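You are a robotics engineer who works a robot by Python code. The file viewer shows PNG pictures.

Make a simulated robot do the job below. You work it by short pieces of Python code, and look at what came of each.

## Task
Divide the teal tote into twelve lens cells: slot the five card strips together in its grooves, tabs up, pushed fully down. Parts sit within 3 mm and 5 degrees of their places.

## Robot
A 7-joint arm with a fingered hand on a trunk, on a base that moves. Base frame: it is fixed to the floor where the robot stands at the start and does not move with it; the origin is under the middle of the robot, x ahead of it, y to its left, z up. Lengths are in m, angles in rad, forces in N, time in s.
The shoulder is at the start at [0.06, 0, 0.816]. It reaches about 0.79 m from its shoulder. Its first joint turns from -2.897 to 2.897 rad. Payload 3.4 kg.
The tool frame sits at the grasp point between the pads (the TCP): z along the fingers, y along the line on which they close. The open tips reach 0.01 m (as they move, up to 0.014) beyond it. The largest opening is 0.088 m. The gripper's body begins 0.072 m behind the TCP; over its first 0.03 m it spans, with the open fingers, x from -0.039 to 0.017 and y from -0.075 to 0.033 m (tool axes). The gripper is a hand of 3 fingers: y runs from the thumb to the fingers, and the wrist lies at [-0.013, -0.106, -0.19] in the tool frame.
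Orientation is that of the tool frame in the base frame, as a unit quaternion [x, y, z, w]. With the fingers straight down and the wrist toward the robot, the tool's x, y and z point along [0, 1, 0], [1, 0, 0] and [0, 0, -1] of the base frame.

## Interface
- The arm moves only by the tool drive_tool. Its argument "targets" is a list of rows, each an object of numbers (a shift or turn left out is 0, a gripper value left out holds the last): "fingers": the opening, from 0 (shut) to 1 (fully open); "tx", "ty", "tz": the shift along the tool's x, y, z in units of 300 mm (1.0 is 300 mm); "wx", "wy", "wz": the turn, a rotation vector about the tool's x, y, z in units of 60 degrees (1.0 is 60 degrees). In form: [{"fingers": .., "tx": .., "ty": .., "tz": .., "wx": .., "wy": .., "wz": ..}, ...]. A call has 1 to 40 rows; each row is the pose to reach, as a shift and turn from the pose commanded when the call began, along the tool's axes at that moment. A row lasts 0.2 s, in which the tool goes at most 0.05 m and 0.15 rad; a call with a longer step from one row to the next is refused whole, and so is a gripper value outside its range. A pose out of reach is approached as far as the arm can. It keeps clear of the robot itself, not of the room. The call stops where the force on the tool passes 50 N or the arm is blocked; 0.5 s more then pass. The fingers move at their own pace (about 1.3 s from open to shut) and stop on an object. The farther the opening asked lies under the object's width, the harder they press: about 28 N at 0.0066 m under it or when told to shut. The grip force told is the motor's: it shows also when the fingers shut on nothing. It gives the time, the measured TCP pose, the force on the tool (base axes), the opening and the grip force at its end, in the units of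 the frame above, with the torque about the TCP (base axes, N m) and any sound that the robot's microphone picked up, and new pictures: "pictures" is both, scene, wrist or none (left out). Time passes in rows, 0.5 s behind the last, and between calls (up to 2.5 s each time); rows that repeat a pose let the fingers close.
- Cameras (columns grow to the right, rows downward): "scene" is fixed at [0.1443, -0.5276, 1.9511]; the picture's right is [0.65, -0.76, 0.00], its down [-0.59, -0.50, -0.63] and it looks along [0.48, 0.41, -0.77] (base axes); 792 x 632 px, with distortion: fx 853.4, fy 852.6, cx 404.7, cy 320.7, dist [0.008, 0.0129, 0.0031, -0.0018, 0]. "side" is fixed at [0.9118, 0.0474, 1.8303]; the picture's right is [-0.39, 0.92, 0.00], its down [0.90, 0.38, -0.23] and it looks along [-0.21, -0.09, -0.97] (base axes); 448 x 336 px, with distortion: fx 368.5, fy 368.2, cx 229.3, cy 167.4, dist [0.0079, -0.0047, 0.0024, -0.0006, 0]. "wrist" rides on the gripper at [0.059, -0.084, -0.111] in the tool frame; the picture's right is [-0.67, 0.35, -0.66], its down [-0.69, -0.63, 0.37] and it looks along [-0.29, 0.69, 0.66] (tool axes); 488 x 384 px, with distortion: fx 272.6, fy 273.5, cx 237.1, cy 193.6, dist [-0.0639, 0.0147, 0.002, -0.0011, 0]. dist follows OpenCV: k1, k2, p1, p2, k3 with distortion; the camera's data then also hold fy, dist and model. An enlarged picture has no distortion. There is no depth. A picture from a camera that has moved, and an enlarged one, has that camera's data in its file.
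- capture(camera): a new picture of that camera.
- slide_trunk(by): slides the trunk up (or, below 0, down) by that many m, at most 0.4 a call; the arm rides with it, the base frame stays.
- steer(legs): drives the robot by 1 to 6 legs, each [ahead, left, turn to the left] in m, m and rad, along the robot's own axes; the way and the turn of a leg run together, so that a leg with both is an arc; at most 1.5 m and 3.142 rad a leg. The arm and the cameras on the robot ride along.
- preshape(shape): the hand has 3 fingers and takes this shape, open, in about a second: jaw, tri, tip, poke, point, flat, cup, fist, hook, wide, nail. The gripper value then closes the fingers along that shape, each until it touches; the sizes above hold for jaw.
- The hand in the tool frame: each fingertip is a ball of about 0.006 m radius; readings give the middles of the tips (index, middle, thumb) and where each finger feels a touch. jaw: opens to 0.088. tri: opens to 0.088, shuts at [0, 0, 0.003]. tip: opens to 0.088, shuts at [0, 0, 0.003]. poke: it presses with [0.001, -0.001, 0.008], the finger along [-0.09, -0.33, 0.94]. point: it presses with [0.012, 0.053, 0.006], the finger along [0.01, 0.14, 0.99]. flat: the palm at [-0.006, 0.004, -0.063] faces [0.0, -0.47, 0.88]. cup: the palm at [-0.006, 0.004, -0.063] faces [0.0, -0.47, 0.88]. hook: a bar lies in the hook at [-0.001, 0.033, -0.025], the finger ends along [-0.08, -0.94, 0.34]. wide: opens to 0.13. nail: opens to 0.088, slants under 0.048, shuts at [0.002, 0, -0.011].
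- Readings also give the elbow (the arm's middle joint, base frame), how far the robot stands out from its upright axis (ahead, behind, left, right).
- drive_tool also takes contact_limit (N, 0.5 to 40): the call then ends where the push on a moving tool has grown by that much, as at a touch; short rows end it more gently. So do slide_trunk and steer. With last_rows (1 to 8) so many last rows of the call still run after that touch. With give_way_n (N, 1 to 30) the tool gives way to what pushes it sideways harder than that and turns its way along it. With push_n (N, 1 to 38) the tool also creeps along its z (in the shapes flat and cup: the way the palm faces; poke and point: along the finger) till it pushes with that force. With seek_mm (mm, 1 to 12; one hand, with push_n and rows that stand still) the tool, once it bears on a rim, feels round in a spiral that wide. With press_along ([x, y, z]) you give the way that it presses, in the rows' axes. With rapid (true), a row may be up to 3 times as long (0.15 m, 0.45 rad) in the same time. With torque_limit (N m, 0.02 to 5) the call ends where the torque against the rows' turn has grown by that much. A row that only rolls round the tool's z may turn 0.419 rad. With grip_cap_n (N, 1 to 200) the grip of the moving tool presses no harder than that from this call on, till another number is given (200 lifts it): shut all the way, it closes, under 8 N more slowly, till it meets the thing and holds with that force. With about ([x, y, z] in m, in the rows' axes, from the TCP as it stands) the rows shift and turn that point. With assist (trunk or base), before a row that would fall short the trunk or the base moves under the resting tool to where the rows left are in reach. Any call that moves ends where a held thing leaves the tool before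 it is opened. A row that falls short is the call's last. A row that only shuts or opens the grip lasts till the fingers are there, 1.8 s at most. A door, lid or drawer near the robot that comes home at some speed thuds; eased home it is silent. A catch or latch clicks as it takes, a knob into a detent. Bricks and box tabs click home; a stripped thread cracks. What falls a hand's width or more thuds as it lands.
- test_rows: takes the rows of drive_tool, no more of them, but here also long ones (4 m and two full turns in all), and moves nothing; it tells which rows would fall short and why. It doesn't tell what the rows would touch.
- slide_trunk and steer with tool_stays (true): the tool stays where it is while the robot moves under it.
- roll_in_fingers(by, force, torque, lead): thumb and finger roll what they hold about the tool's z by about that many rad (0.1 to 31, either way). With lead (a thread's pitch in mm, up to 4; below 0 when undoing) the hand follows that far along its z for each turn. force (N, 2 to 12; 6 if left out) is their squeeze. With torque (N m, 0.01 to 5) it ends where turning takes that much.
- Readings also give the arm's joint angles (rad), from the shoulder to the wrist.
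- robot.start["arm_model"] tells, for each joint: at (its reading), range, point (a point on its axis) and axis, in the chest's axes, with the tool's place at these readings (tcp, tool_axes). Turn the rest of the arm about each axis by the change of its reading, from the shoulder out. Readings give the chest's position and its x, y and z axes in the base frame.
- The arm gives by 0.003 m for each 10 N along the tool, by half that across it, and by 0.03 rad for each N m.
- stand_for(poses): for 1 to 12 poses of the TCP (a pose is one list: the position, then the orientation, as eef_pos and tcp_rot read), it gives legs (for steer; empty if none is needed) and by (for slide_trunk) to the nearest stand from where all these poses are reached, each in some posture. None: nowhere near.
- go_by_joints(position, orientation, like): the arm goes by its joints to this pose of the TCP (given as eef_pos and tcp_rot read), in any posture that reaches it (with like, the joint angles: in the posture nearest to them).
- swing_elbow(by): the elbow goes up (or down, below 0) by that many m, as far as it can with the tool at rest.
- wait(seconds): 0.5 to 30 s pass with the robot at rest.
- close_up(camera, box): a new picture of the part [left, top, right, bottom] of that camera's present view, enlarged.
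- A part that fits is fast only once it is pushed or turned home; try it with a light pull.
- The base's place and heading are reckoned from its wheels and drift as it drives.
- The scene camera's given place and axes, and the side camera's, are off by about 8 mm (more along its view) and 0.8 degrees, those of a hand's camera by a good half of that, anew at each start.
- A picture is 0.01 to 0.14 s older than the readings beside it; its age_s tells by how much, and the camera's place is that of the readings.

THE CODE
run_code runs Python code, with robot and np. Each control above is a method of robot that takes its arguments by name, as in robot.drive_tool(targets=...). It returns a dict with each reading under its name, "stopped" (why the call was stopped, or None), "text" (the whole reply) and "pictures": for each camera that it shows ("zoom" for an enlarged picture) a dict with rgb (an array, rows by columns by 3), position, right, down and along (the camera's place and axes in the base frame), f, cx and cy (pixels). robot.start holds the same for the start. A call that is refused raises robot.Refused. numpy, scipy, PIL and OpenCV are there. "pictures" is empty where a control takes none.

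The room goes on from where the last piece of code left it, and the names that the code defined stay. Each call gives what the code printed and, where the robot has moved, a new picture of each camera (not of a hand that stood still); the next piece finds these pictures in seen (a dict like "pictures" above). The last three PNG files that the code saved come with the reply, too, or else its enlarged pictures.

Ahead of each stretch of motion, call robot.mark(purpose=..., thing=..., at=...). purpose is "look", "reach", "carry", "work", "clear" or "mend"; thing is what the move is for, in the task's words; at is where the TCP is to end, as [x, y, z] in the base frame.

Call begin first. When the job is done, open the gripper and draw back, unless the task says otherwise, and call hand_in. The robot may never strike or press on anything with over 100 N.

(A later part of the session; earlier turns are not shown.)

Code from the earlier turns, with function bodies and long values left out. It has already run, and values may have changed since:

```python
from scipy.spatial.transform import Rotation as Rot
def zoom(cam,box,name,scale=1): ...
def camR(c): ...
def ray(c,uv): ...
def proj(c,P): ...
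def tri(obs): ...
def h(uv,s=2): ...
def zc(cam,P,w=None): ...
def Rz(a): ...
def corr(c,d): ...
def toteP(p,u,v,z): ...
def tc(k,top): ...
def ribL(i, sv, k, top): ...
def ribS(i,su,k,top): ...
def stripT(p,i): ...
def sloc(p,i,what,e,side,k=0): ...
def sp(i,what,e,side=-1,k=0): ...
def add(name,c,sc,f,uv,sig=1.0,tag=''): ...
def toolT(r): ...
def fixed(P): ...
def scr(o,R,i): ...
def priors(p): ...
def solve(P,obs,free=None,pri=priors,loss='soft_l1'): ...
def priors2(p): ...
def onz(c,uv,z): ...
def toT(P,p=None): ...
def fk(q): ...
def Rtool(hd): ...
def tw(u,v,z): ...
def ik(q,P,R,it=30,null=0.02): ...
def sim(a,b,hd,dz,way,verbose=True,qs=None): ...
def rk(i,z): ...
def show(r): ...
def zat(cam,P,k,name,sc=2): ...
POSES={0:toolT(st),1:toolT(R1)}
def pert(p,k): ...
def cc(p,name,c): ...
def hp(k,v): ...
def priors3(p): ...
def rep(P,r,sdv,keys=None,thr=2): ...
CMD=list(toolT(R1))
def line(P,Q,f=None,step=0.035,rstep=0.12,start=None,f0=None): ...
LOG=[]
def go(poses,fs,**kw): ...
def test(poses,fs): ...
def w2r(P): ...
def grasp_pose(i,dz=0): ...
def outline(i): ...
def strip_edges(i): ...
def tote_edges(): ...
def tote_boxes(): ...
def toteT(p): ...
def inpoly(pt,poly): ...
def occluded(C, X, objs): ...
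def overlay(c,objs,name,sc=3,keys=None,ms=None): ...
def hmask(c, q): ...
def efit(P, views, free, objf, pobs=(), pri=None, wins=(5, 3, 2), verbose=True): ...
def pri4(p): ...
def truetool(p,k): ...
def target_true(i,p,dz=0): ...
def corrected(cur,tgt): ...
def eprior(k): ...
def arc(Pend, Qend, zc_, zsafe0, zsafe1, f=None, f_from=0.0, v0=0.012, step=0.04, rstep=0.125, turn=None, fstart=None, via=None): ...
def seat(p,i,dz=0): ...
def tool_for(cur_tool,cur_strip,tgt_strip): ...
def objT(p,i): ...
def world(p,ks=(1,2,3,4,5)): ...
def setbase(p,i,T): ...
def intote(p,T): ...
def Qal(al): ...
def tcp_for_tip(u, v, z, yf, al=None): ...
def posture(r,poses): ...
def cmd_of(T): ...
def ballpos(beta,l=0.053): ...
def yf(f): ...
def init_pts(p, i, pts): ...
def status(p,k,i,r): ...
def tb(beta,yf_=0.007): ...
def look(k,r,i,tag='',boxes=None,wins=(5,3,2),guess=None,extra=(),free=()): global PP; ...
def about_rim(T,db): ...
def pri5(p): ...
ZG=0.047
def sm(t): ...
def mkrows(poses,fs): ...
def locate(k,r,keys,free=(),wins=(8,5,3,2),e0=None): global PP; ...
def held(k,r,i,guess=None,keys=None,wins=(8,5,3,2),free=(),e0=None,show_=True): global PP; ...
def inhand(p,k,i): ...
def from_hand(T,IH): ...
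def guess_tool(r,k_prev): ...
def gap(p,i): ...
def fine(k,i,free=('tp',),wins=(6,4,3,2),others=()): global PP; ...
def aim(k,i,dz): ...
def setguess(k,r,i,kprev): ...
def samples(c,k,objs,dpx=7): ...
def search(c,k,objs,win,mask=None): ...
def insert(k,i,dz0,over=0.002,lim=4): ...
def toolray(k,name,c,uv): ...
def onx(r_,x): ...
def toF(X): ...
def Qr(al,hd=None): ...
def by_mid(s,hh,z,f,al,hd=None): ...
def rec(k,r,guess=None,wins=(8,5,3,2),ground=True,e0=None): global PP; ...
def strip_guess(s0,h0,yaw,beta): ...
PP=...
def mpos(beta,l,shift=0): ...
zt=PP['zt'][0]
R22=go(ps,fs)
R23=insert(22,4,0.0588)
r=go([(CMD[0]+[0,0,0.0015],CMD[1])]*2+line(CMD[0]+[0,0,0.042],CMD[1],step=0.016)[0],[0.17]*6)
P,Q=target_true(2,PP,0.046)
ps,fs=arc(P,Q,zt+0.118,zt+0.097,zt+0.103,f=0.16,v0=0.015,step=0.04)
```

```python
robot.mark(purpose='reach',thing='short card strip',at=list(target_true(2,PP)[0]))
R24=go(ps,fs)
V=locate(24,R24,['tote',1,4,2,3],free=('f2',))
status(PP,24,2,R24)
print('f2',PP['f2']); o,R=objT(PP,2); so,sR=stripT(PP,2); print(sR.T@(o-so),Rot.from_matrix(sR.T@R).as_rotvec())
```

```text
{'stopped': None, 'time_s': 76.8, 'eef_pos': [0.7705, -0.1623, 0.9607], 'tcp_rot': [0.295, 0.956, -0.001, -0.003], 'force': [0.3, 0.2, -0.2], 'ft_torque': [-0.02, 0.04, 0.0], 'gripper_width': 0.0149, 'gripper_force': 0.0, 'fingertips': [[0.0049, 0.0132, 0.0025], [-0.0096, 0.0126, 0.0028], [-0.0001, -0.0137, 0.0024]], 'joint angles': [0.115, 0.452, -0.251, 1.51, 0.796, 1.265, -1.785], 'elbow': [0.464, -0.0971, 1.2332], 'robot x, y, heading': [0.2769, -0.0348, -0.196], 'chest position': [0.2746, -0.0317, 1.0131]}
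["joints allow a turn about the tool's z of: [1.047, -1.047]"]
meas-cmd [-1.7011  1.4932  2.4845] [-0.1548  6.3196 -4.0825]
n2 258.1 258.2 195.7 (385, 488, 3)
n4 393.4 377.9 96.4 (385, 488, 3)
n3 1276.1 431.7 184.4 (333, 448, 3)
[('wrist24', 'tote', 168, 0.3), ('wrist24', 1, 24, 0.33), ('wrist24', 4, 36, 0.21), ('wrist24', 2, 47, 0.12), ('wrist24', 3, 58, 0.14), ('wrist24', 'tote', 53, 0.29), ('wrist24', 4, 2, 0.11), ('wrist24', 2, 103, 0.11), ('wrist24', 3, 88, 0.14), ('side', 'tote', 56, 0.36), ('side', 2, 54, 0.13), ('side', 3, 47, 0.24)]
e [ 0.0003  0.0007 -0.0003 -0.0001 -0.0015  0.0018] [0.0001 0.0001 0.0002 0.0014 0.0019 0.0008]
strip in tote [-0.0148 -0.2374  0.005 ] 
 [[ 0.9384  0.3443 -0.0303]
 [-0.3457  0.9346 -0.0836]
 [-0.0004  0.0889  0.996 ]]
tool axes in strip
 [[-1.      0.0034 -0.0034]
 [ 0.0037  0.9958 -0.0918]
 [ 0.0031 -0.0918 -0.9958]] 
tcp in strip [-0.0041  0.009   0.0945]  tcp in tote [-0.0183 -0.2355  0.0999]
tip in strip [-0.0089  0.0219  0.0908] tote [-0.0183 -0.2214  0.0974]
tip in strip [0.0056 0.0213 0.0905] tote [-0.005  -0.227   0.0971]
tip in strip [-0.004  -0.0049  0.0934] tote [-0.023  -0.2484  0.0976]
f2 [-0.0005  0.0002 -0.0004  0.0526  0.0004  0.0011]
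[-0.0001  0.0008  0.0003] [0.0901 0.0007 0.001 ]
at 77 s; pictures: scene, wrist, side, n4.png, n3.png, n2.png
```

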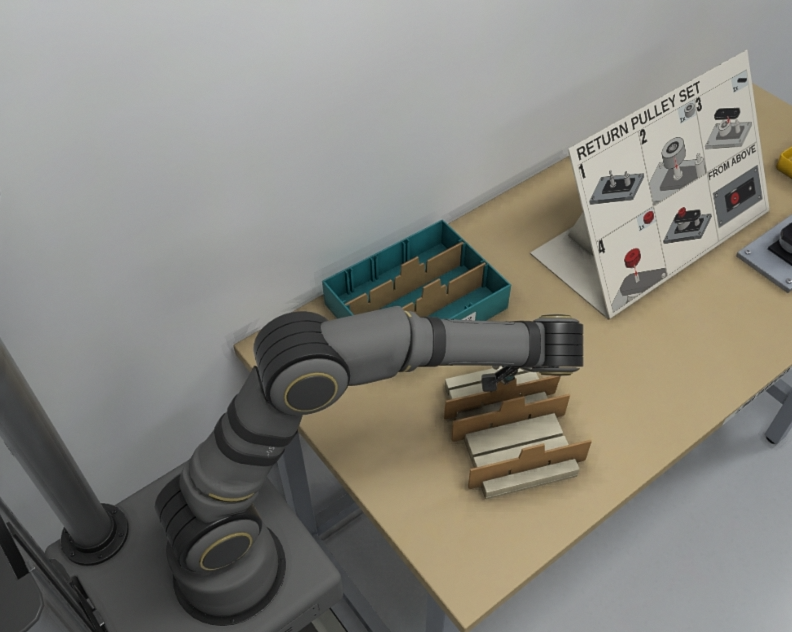

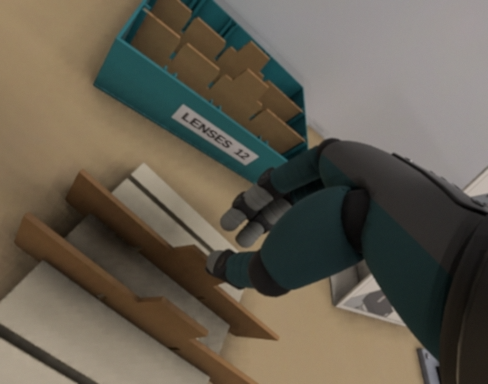

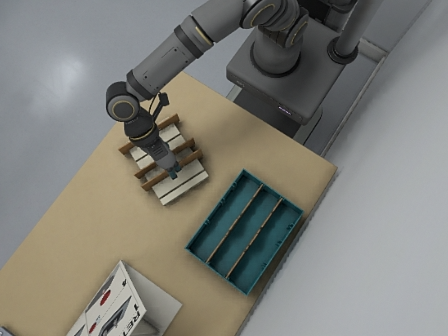

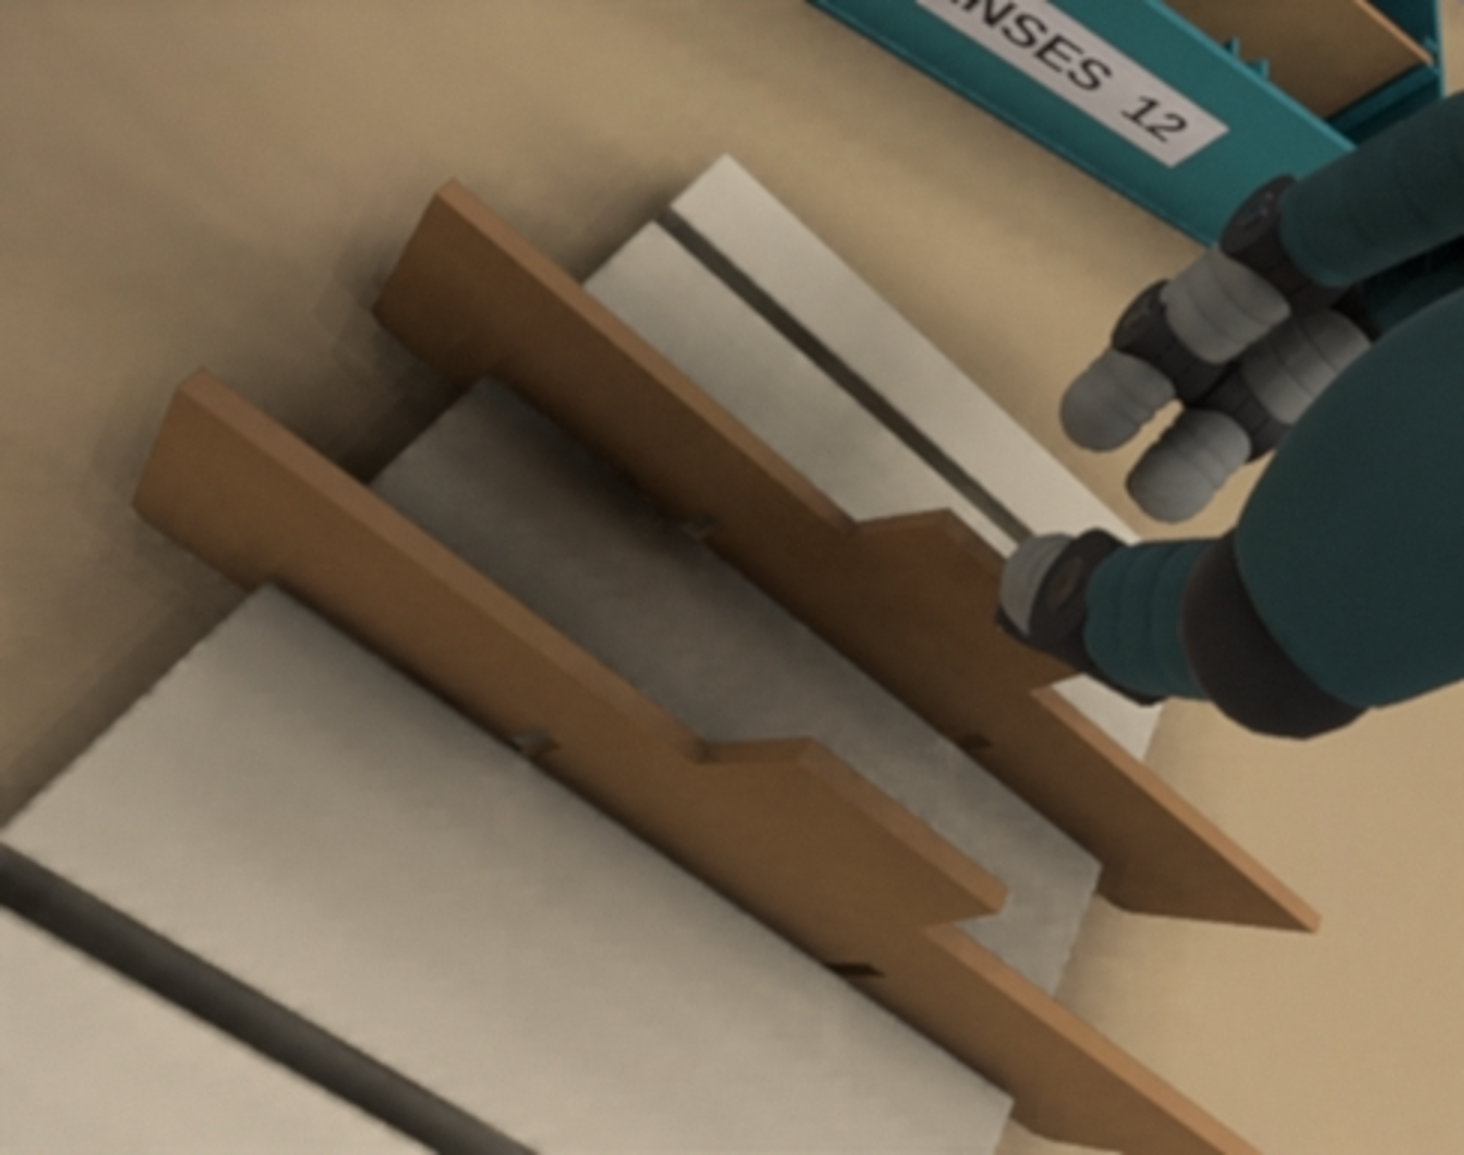

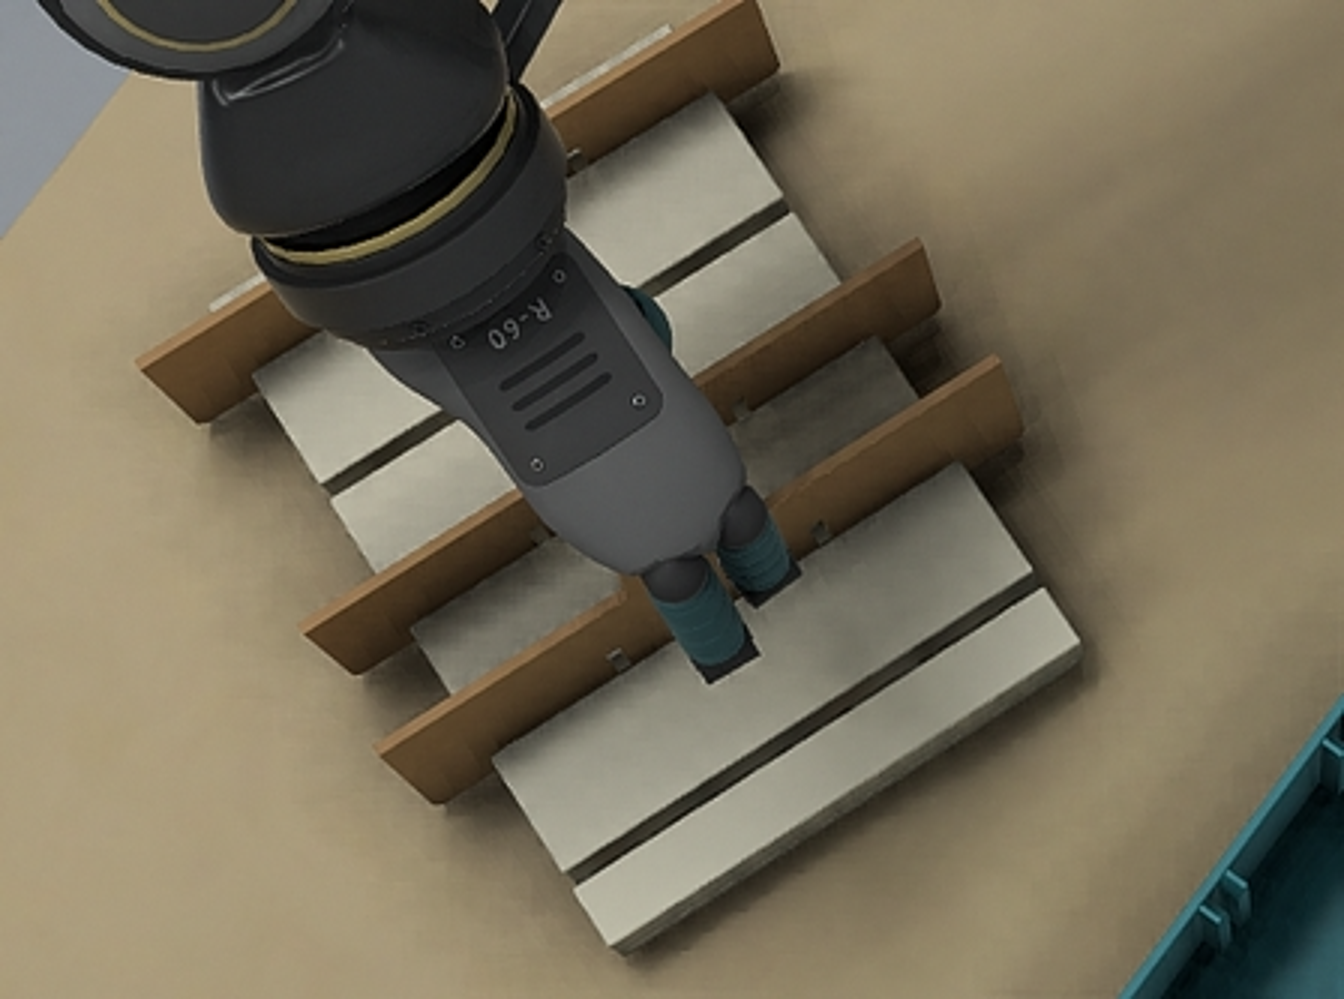

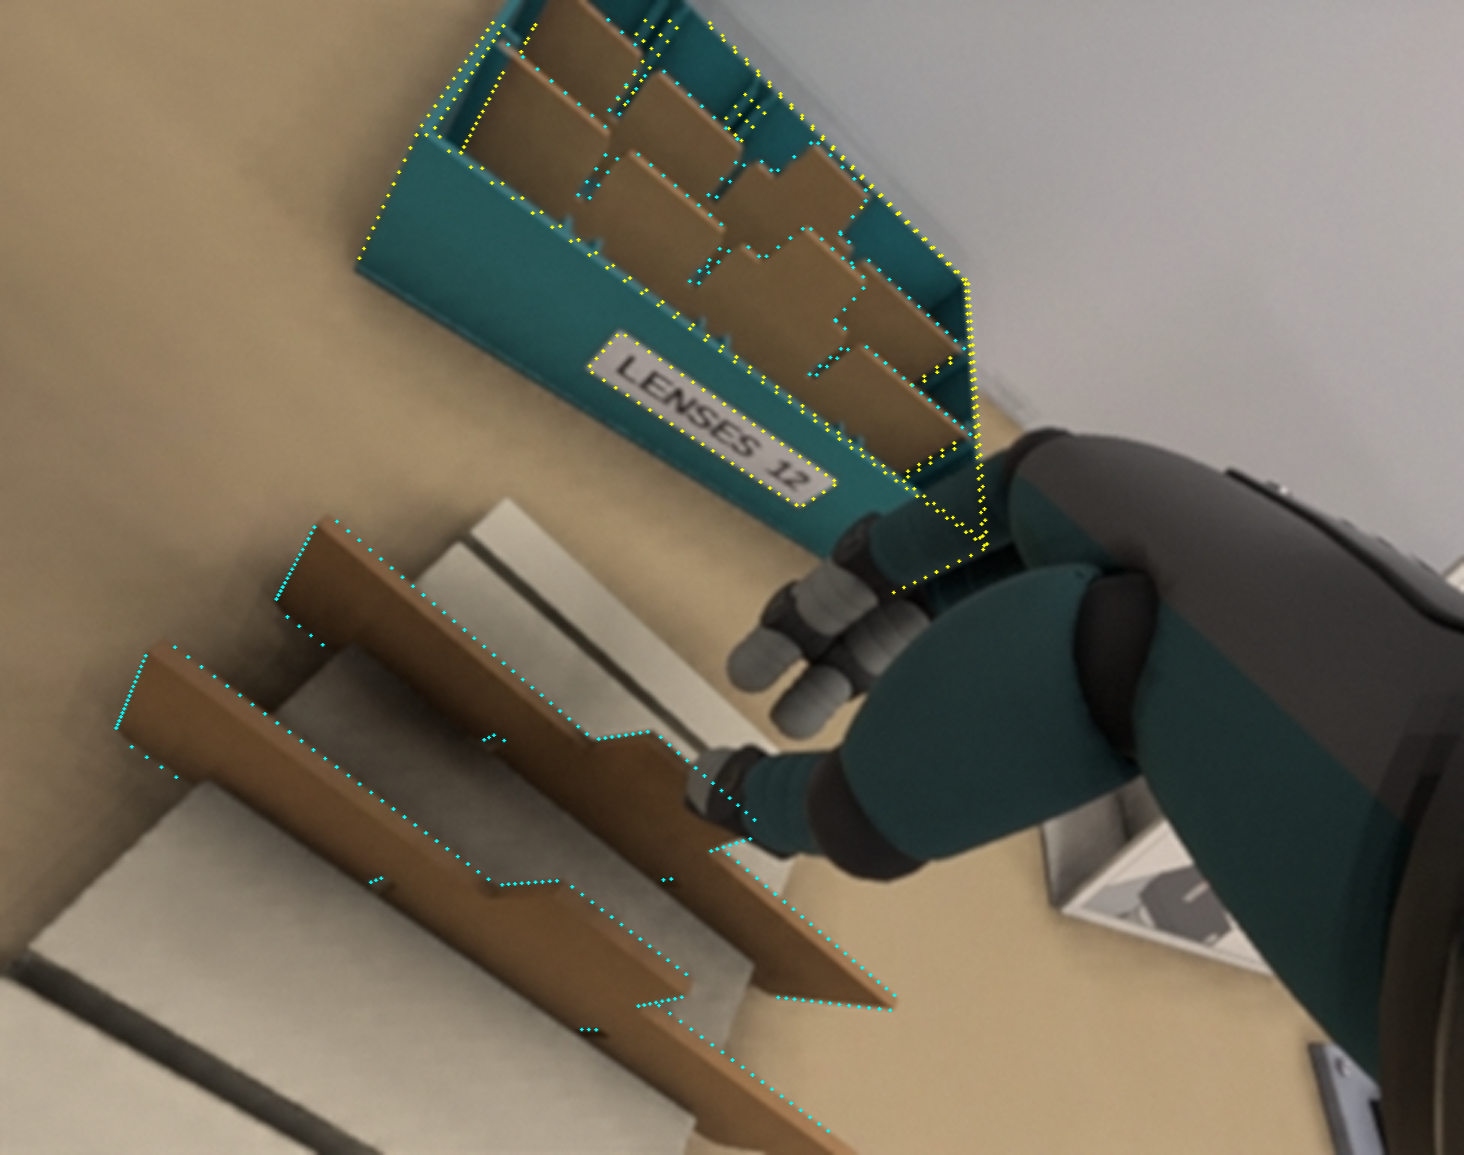

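```python
c=robot.capture(camera='wrist'); print([k for k in c.keys()]); print(c['text'][:300])
w=c['pictures']['wrist']; print(w['position'], seen['wrist']['position'])
for r_,cm in LOG[-22:]:
    o,R=toolT(r_); print(r_['time_s'],np.round(o,3),np.round((o-cm[0])*1000,1),np.round(Rot.from_matrix(R@cm[1].T).as_rotvec()*1000,1), bool(r_['stopped']))
```

```text
['stopped', 'text', 'taken', 'pictures']
taken
[ 0.6743 -0.1997  1.0718] [ 0.6743 -0.1997  1.0718]
11.6 [ 0.733 -0.233  0.93 ] [ 0.9  0.5 -0.6] [ 2.8  3.9 -5.4] False
16.4 [0.854 0.093 0.992] [-0.8  2.3 -0.7] [1.  2.  1.1] False
18.0 [0.852 0.06  0.955] [1.1 1.4 0. ] [4.  3.2 3.1] False
19.7 [0.849 0.035 0.925] [ 0.4  1.2 -0.4] [5.4 0.7 3.3] False
22.3 [0.84  0.01  0.942] [ 0.8  2.1 -1.3] [1.6 5.7 2.2] False
24.8 [0.84  0.009 0.947] [ 1.2  1.2 -1.1] [ 1.3  4.2 -4.4] False
31.1 [ 0.791 -0.131  0.961] [ 0.9  0.5 -1.3] [-1.9  0.6  1.6] False
33.9 [ 0.793 -0.131  0.913] [ 1.   0.5 -0.2] [ 4.5  3.4 -1.7] False
35.4 [ 0.794 -0.132  0.936] [ 2.4  0.1 -2. ] [ 6.4  2.8 -1.7] False
45.3 [0.857 0.089 0.974] [ 1.   1.  -1.5] [ 0.6 -0.1  0.7] False
46.4 [0.853 0.092 0.97 ] [0.1 1.3 0.9] [2.2 0.6 3. ] False
49.9 [0.855 0.093 0.911] [1.3 2.5 1.2] [2.8 0.8 1.6] False
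51.6 [0.855 0.092 0.951] [ 0.9  1.3 -0.8] [1.  3.1 1.6] False
54.2 [ 0.88  -0.098  0.9  ] [ 1.  -0.3  0.7] [ 2.   0.  -1.5] False
57.7 [ 0.867 -0.125  0.898] [ 0.3  1.2 -1.3] [ 4.1 -0.4  0.4] False
62.3 [ 0.792 -0.109  0.908] [ 0.2  0.  -1.4] [-2.   0.1  2.5] False
64.5 [ 0.796 -0.1    0.907] [ 0.3  0.4 -0.4] [ 3.9  0.6 -1. ] False
67.5 [0.841 0.032 0.982] [0.9 1.4 0.4] [1.7 1.5 2.5] False
68.6 [0.841 0.03  0.969] [0.4 0.7 0.4] [ 0.7 -2.1 -1.7] False
72.8 [0.842 0.031 0.91 ] [0. 0. 0.] [0. 0. 0.] True
74.5 [0.842 0.031 0.953] [-0.3 -0.4  1.1] [ 2.1  2.  -3.9] False
76.8 [ 0.77  -0.162  0.961] [-1.7  1.5  2.5] [-0.2  6.3 -4.1] False
at 77 s; pictures: none, as the robot has not moved
```

```python
def cmd_for(k,T,bias=(0.0002,0.0009,0.0004)):
    tt=truetool(PP,k); mo,mR=POSES[k]
    return T[0]-(tt[0]-mo)-np.array(bias), (mR@tt[1].T)@T[1]
so,sR=stripT(PP,2); Q=Rtool(PP['s2'][2]+np.pi/2)
way=[(-0.002,-0.003,0.088),(-0.001,-0.0045,0.079),(-0.001,-0.004,0.068),(-0.001,-0.0022,0.057),(-0.001,-0.0005,0.050),(-0.001,0.0,0.047)]
ps=[cmd_for(24,(so+sR@np.array(w),Q)) for w in way]
robot.mark(purpose='reach',thing='short card strip',at=list(ps[-1][0]))
R25=go(ps+[ps[-1]],[0.16]*6+[0.0],grip_cap_n=6)
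g=(so,sR@Rot.from_rotvec([-0.03,0,0]).as_matrix())
V=held(25,R25,2,guess=g,keys=['tote',2,3,1,4],wins=(10,6,3,2),e0=PP['e24'])
```

```text
{'stopped': None, 'time_s': 79.5, 'eef_pos': [0.7721, -0.1644, 0.9128], 'tcp_rot': [0.295, 0.956, -0.001, -0.003], 'force': [0.5, 1.3, -0.8], 'ft_torque': [0.0, -0.02, -0.03], 'gripper_width': 0.0, 'gripper_force': 6.2, 'fingertips': [[0.0047, 0.0033, 0.0044], [-0.0087, 0.0037, 0.0031], [-0.0002, -0.0076, 0.0019]], 'joint angles': [0.105, 0.527, -0.271, 1.562, 0.855, 1.189, -1.888], 'elbow': [0.4845, -0.0963, 1.2222], 'robot x, y, heading': [0.2769, -0.0348, -0.196], 'chest position': [0.2747, -0.0315, 1.0136]}
['touch: [[0.0049, -0.0008, 0.0042], [-0.008, -0.0002, 0.003], [0.0002, -0.0042, 0.0017]]', "joints allow a turn about the tool's z of: [1.047, -1.396]"]
meas-cmd [-0.0119  1.58    0.6813] [-0.2078  4.805  -2.3385]
n1 3582.2 -9.7 7.4 (632, 792, 3)
n2 258.1 258.2 195.7 (385, 488, 3)
n3 1021.5 378.6 157.1 (333, 448, 3)
[('scene', 'tote', 35, 0.15), ('scene', 2, 110, 0.08), ('scene', 3, 196, 0.19), ('side', 'tote', 150, 0.41), ('side', 2, 38, 0.16), ('side', 3, 35, 0.31), ('side', 4, 13, 0.13), ('wrist25', 'tote', 131, 0.48), ('wrist25', 2, 71, 0.16), ('wrist25', 3, 87, 0.15), ('wrist25', 1, 12, 0.51), ('wrist25', 4, 28, 0.12)]
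e [-0.      0.0007  0.0006 -0.0004 -0.0027  0.0011] sd [0.0002 0.0003 0.0003 0.0048 0.0032 0.0019]
strip in tote [-0.0147 -0.2375  0.005 ] 
 [[ 0.9382  0.3447 -0.0314]
 [-0.3461  0.9344 -0.0845]
 [ 0.0003  0.0902  0.9959]]
tool axes in strip
 [[-1.      0.0035 -0.0029]
 [ 0.0038  0.9957 -0.0926]
 [ 0.0026 -0.0926 -0.9957]] 
tcp in strip [-0.0018  0.004   0.0478]  tcp in tote [-0.0165 -0.2372  0.053 ]
tip in strip [-0.0065  0.0069  0.0431] tote [-0.0198 -0.2325  0.0486]
tip in strip [0.0069 0.0073 0.0443] tote [-0.0071 -0.2368  0.0498]
tip in strip [-0.0016 -0.0038  0.0466] tote [-0.019  -0.2444  0.0511]
at 80 s; pictures: scene, wrist, side, n1.png, n2.png, n3.png
```

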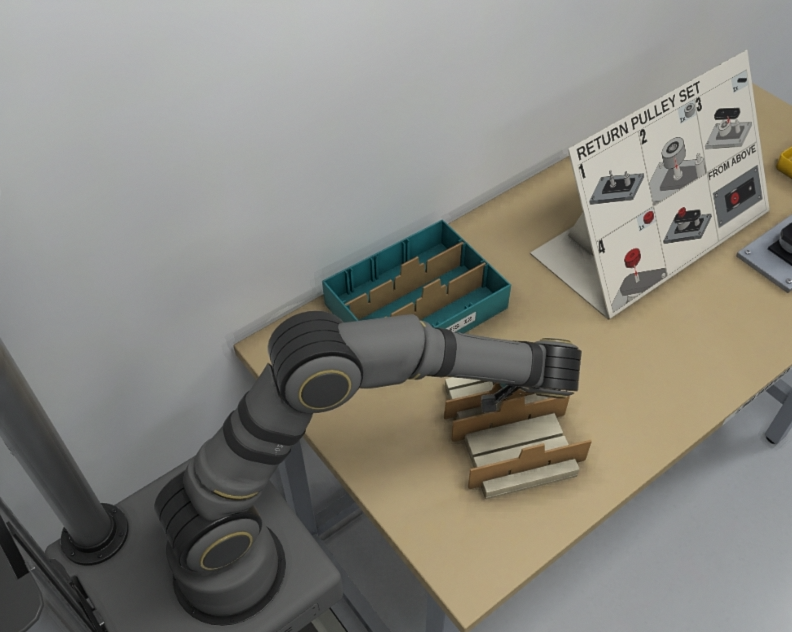

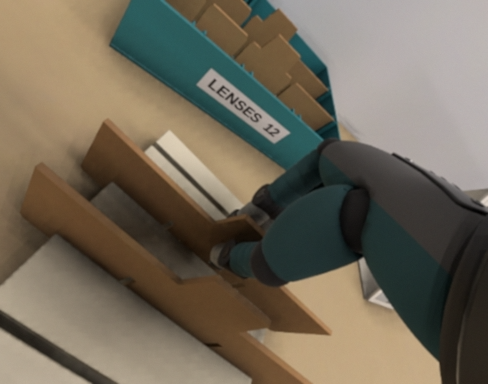

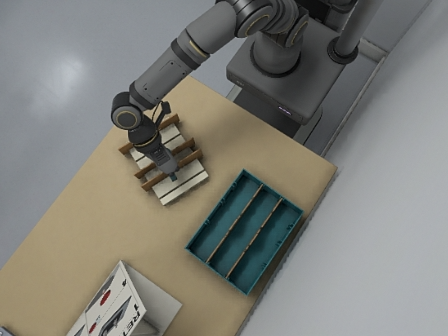

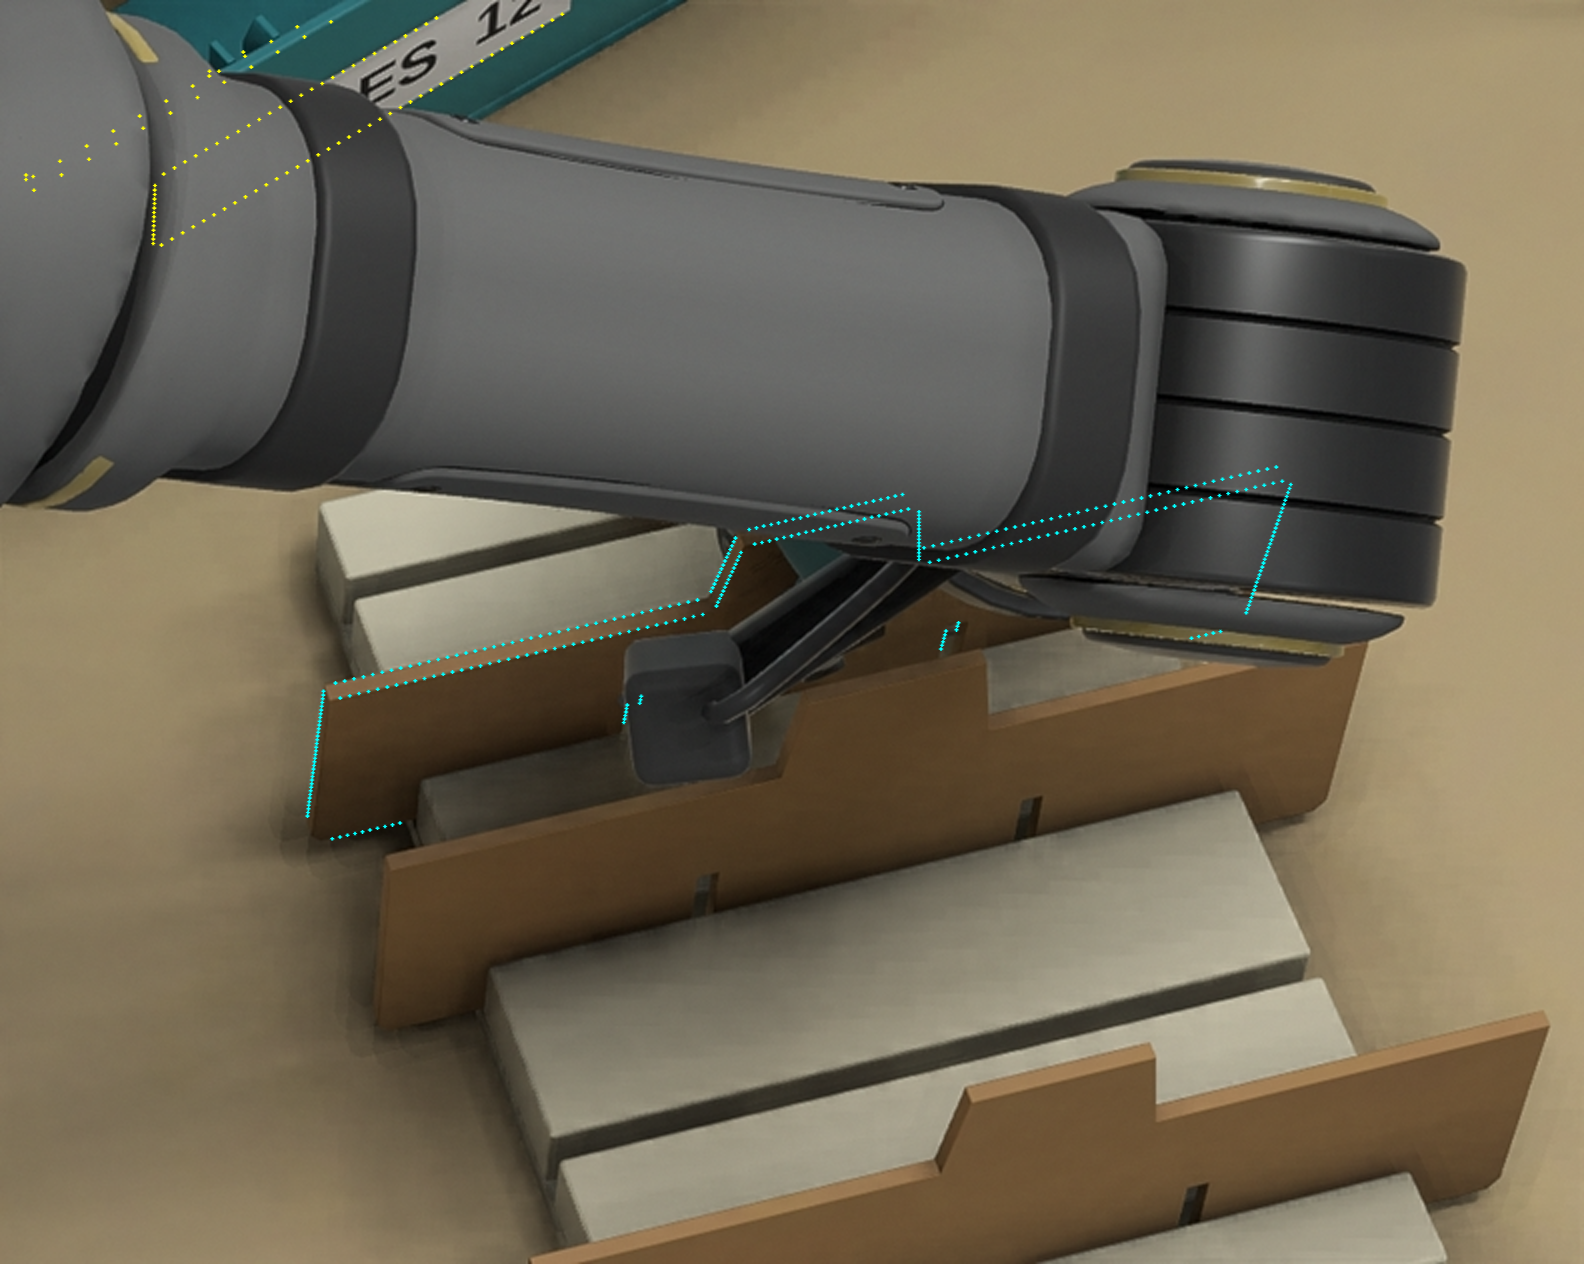

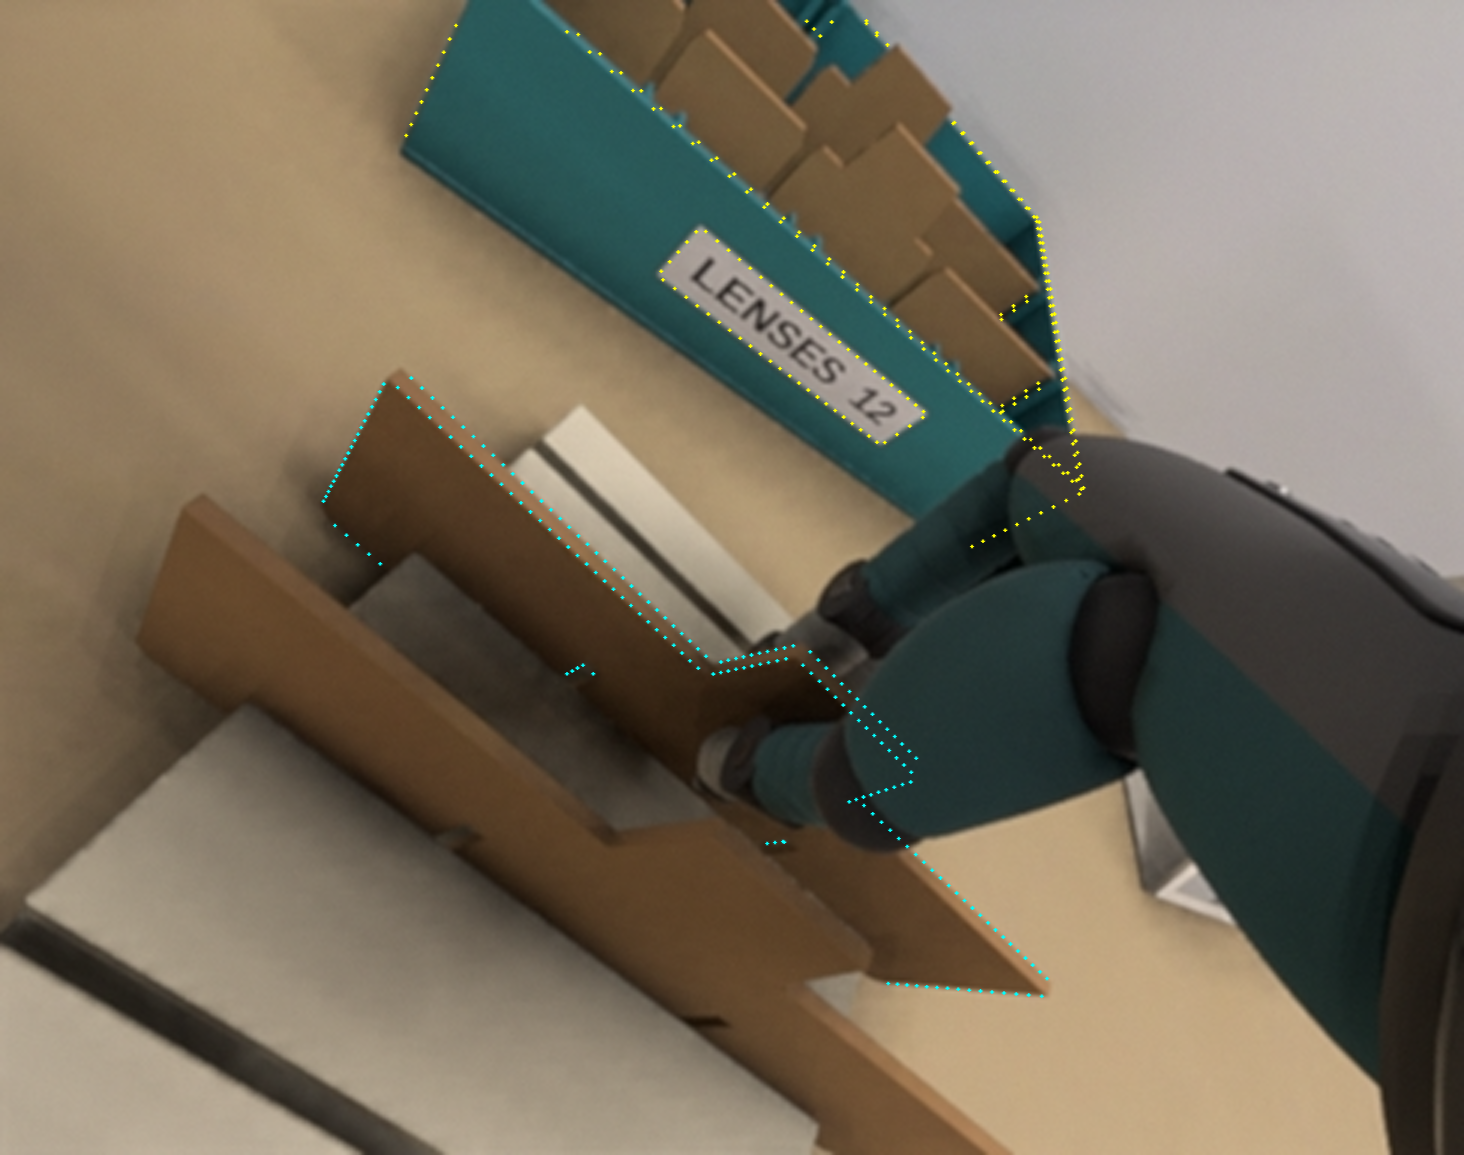

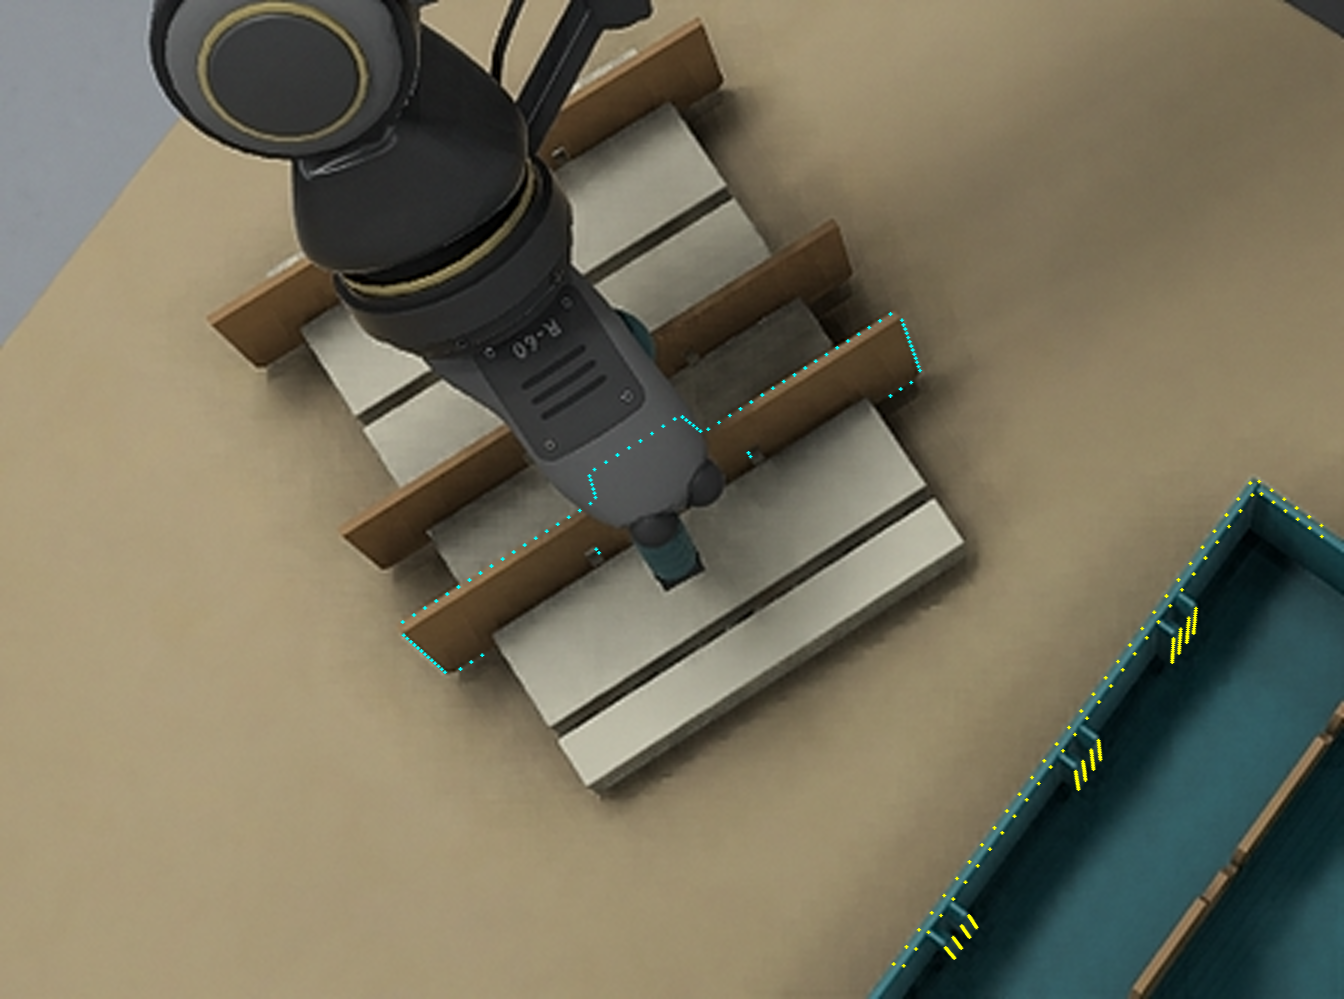

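```python
def carry_plan(k,i,tcp_s,roll=0.06,yaw=0.0,dz=0.070,top=0.105,z0=0.05,z1=0.093,step=0.035,rstep=0.11):
    M=Rot.from_rotvec([0,0,yaw]).as_matrix()@Rot.from_rotvec([roll,0,0]).as_matrix()@np.diag([-1.,1,-1])
    so,sR=seat(PP,i,dz); T=(so+sR@np.array(tcp_s),sR@M)
    P=T[0]+np.array([-0.0003,-0.0016,-0.0003]); h=zt+tcp_s[2]
    ps,fs=arc(P,T[1],h+top,h+z0,h+z1,f=0.0,v0=0.008,step=step,rstep=rstep)
    IH=(-M.T@np.array(tcp_s),M.T)
    for p,q in ps:
        o,R=intote(PP,from_hand((p,q),IH)); print(np.round(o+R@[-0.089,0,0],3),np.round(o+R@[0.089,0,0],3))
    print(M); return ps,fs,IH
ps,fs,IHg=carry_plan(25,2,(-0.0018,0.001,0.0475))
test(ps,fs); posture(R25,ps[::3]+[ps[-1]]); print(len(ps))
```

```text
[-0.098 -0.213  0.015] [ 0.068 -0.275  0.014]
[-0.098 -0.213  0.031] [ 0.068 -0.275  0.031]
[-0.098 -0.212  0.056] [ 0.068 -0.274  0.056]
[-0.09  -0.184  0.079] [ 0.069 -0.263  0.079]
[-0.081 -0.154  0.09 ] [ 0.069 -0.249  0.091]
[-0.07  -0.124  0.097] [ 0.069 -0.236  0.099]
[-0.059 -0.095  0.102] [ 0.067 -0.221  0.103]
[-0.047 -0.067  0.104] [ 0.065 -0.206  0.105]
[-0.034 -0.039  0.104] [ 0.062 -0.19   0.106]
[-0.02  -0.013  0.104] [ 0.058 -0.172  0.105]
[-0.006  0.013  0.103] [ 0.054 -0.154  0.104]
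[0.008 0.038 0.102] [ 0.05  -0.135  0.103]
[0.023 0.061 0.1  ] [ 0.045 -0.115  0.1  ]
[0.037 0.083 0.096] [ 0.041 -0.095  0.096]
[0.04  0.087 0.083] [ 0.04  -0.091  0.083]
[0.04  0.087 0.073] [ 0.04  -0.091  0.073]
[[-1.      0.      0.    ]
 [ 0.      0.9982  0.06  ]
 [ 0.      0.06   -0.9982]]
every row is in reach
fingertips at the last pose, as now bent (base frame): [[0.889, 0.058, 0.977], [0.886, 0.044, 0.978], [0.877, 0.055, 0.979]]
[ 0.1   0.51 -0.27  1.55  0.85  1.2  -1.88] 0.0000 elbow [-0.314 -0.243  0.364] wrist [-0.04  -0.343  0.252] 0.457
[ 0.03  0.39 -0.3   1.51  0.81  1.22 -1.65] 0.0000 elbow [-0.34  -0.233  0.381] wrist [-0.047 -0.32   0.316] 0.464
[-0.18  0.26 -0.31  1.62  0.72  0.91 -1.19] 0.0000 elbow [-0.371 -0.213  0.396] wrist [-0.065 -0.24   0.338] 0.445
[-0.45  0.25 -0.35  1.64  0.43  0.64 -0.54] 0.0000 elbow [-0.381 -0.19   0.398] wrist [-0.077 -0.149  0.338] 0.441
[-0.8   0.39 -0.55  1.51  0.03  0.61  0.25] 0.0000 elbow [-0.373 -0.142  0.383] wrist [-0.078 -0.051  0.331] 0.464
[-0.91  0.51 -0.62  1.46 -0.04  0.61  0.51] 0.0000 elbow [-0.365 -0.112  0.366] wrist [-0.076 -0.012  0.303] 0.472
[-0.91  0.51 -0.62  1.46 -0.04  0.61  0.51] 0.0000 elbow [-0.365 -0.112  0.366] wrist [-0.076 -0.012  0.303] 0.472
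16
at 80 s; pictures: scene, wrist, side
```

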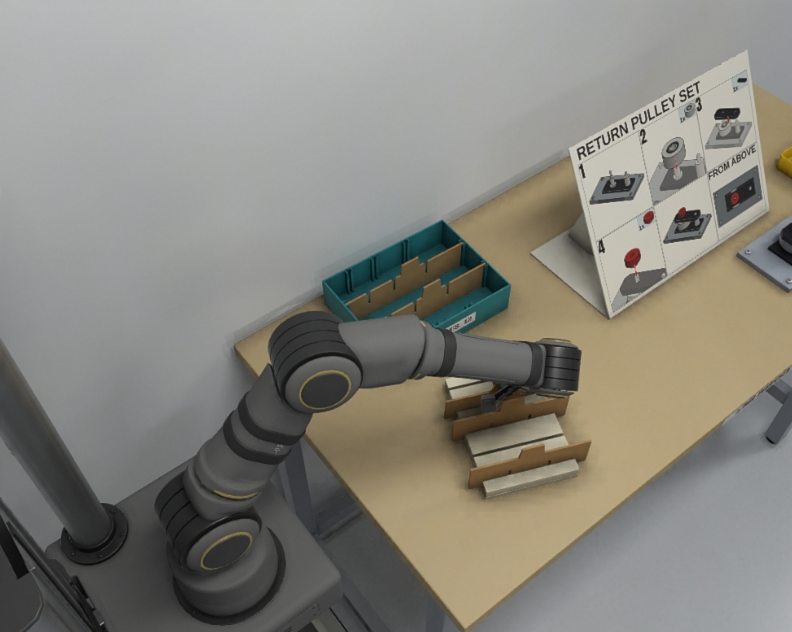

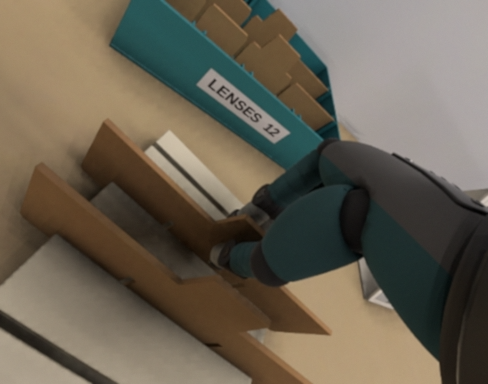

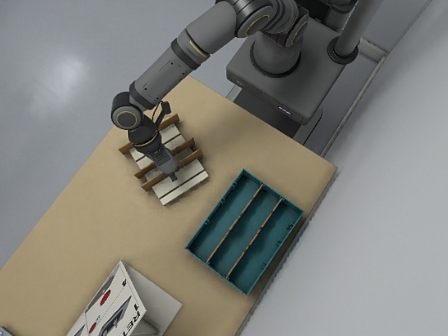

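```python
robot.mark(purpose='carry',thing='short card strip',at=list(ps[-1][0]))
l,lf=line(CMD[0]+[0,0,0.045],CMD[1],0.0,step=0.014)
R26=go(l,lf)
V=held(26,R26,2,guess=from_hand(guess_tool(R26,25),IHg),keys=['tote',2,3,1,4],wins=(14,8,4,2),e0=PP['e25'])
```

```text
{'stopped': None, 'time_s': 81.1, 'eef_pos': [0.7701, -0.165, 0.9581], 'tcp_rot': [0.295, 0.956, -0.001, -0.003], 'force': [-0.4, -0.2, 0.3], 'ft_torque': [0.04, 0.01, 0.0], 'gripper_width': 0.0, 'gripper_force': 5.2, 'fingertips': [[0.0051, 0.002, 0.0027], [-0.0092, 0.0047, 0.0035], [-0.0002, -0.0076, 0.0019]], 'joint angles': [0.099, 0.464, -0.279, 1.504, 0.81, 1.272, -1.798], 'elbow': [0.4704, -0.0935, 1.2307], 'robot x, y, heading': [0.2769, -0.0348, -0.196], 'chest position': [0.2746, -0.0317, 1.0136]}
['touch: [[0.0047, -0.0014, 0.0028], [-0.01, 0.0001, 0.0023], [-0.0002, -0.004, 0.0024]]', "joints allow a turn about the tool's z of: [1.047, -1.047]"]
meas-cmd [-2.0119  0.98    0.9813] [-0.2078  4.805  -2.3385]
n1 3582.2 -21.7 70.9 (632, 792, 3)
n2 258.1 258.2 195.7 (385, 488, 3)
n3 1021.5 387.5 173.2 (333, 448, 3)
[('scene', 'tote', 39, 0.19), ('scene', 2, 168, 0.12), ('scene', 3, 222, 0.28), ('side', 'tote', 125, 0.42), ('side', 2, 58, 0.12), ('side', 3, 31, 0.3), ('side', 4, 7, 0.19), ('wrist26', 'tote', 157, 0.35), ('wrist26', 2, 96, 0.16), ('wrist26', 3, 61, 0.2), ('wrist26', 1, 24, 0.51), ('wrist26', 4, 34, 0.18)]
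e [ 0.0007  0.0002  0.0001 -0.0011 -0.003   0.0012] sd [0.0001 0.0001 0.0002 0.0021 0.0023 0.0015]
strip in tote [-0.0169 -0.2419  0.0496] 
 [[ 0.9692  0.2462  0.0011]
 [-0.2462  0.9692 -0.0004]
 [-0.0011  0.0001  1.    ]]
tool axes in strip
 [[-0.9942  0.1079 -0.0012]
 [ 0.1079  0.9942 -0.0028]
 [ 0.0009 -0.0029 -1.    ]] 
tcp in strip [-0.0016  0.0031  0.0482]  tcp in tote [-0.0176 -0.2385  0.0978]
tip in strip [-0.0065  0.0056  0.0455] tote [-0.0217 -0.2349  0.0951]
tip in strip [0.0081 0.0067 0.0447] tote [-0.0074 -0.2374  0.0943]
tip in strip [-0.0022 -0.0045  0.0463] tote [-0.0201 -0.2457  0.0959]
at 81 s; pictures: scene, wrist, side, n1.png, n2.png, n3.png
```

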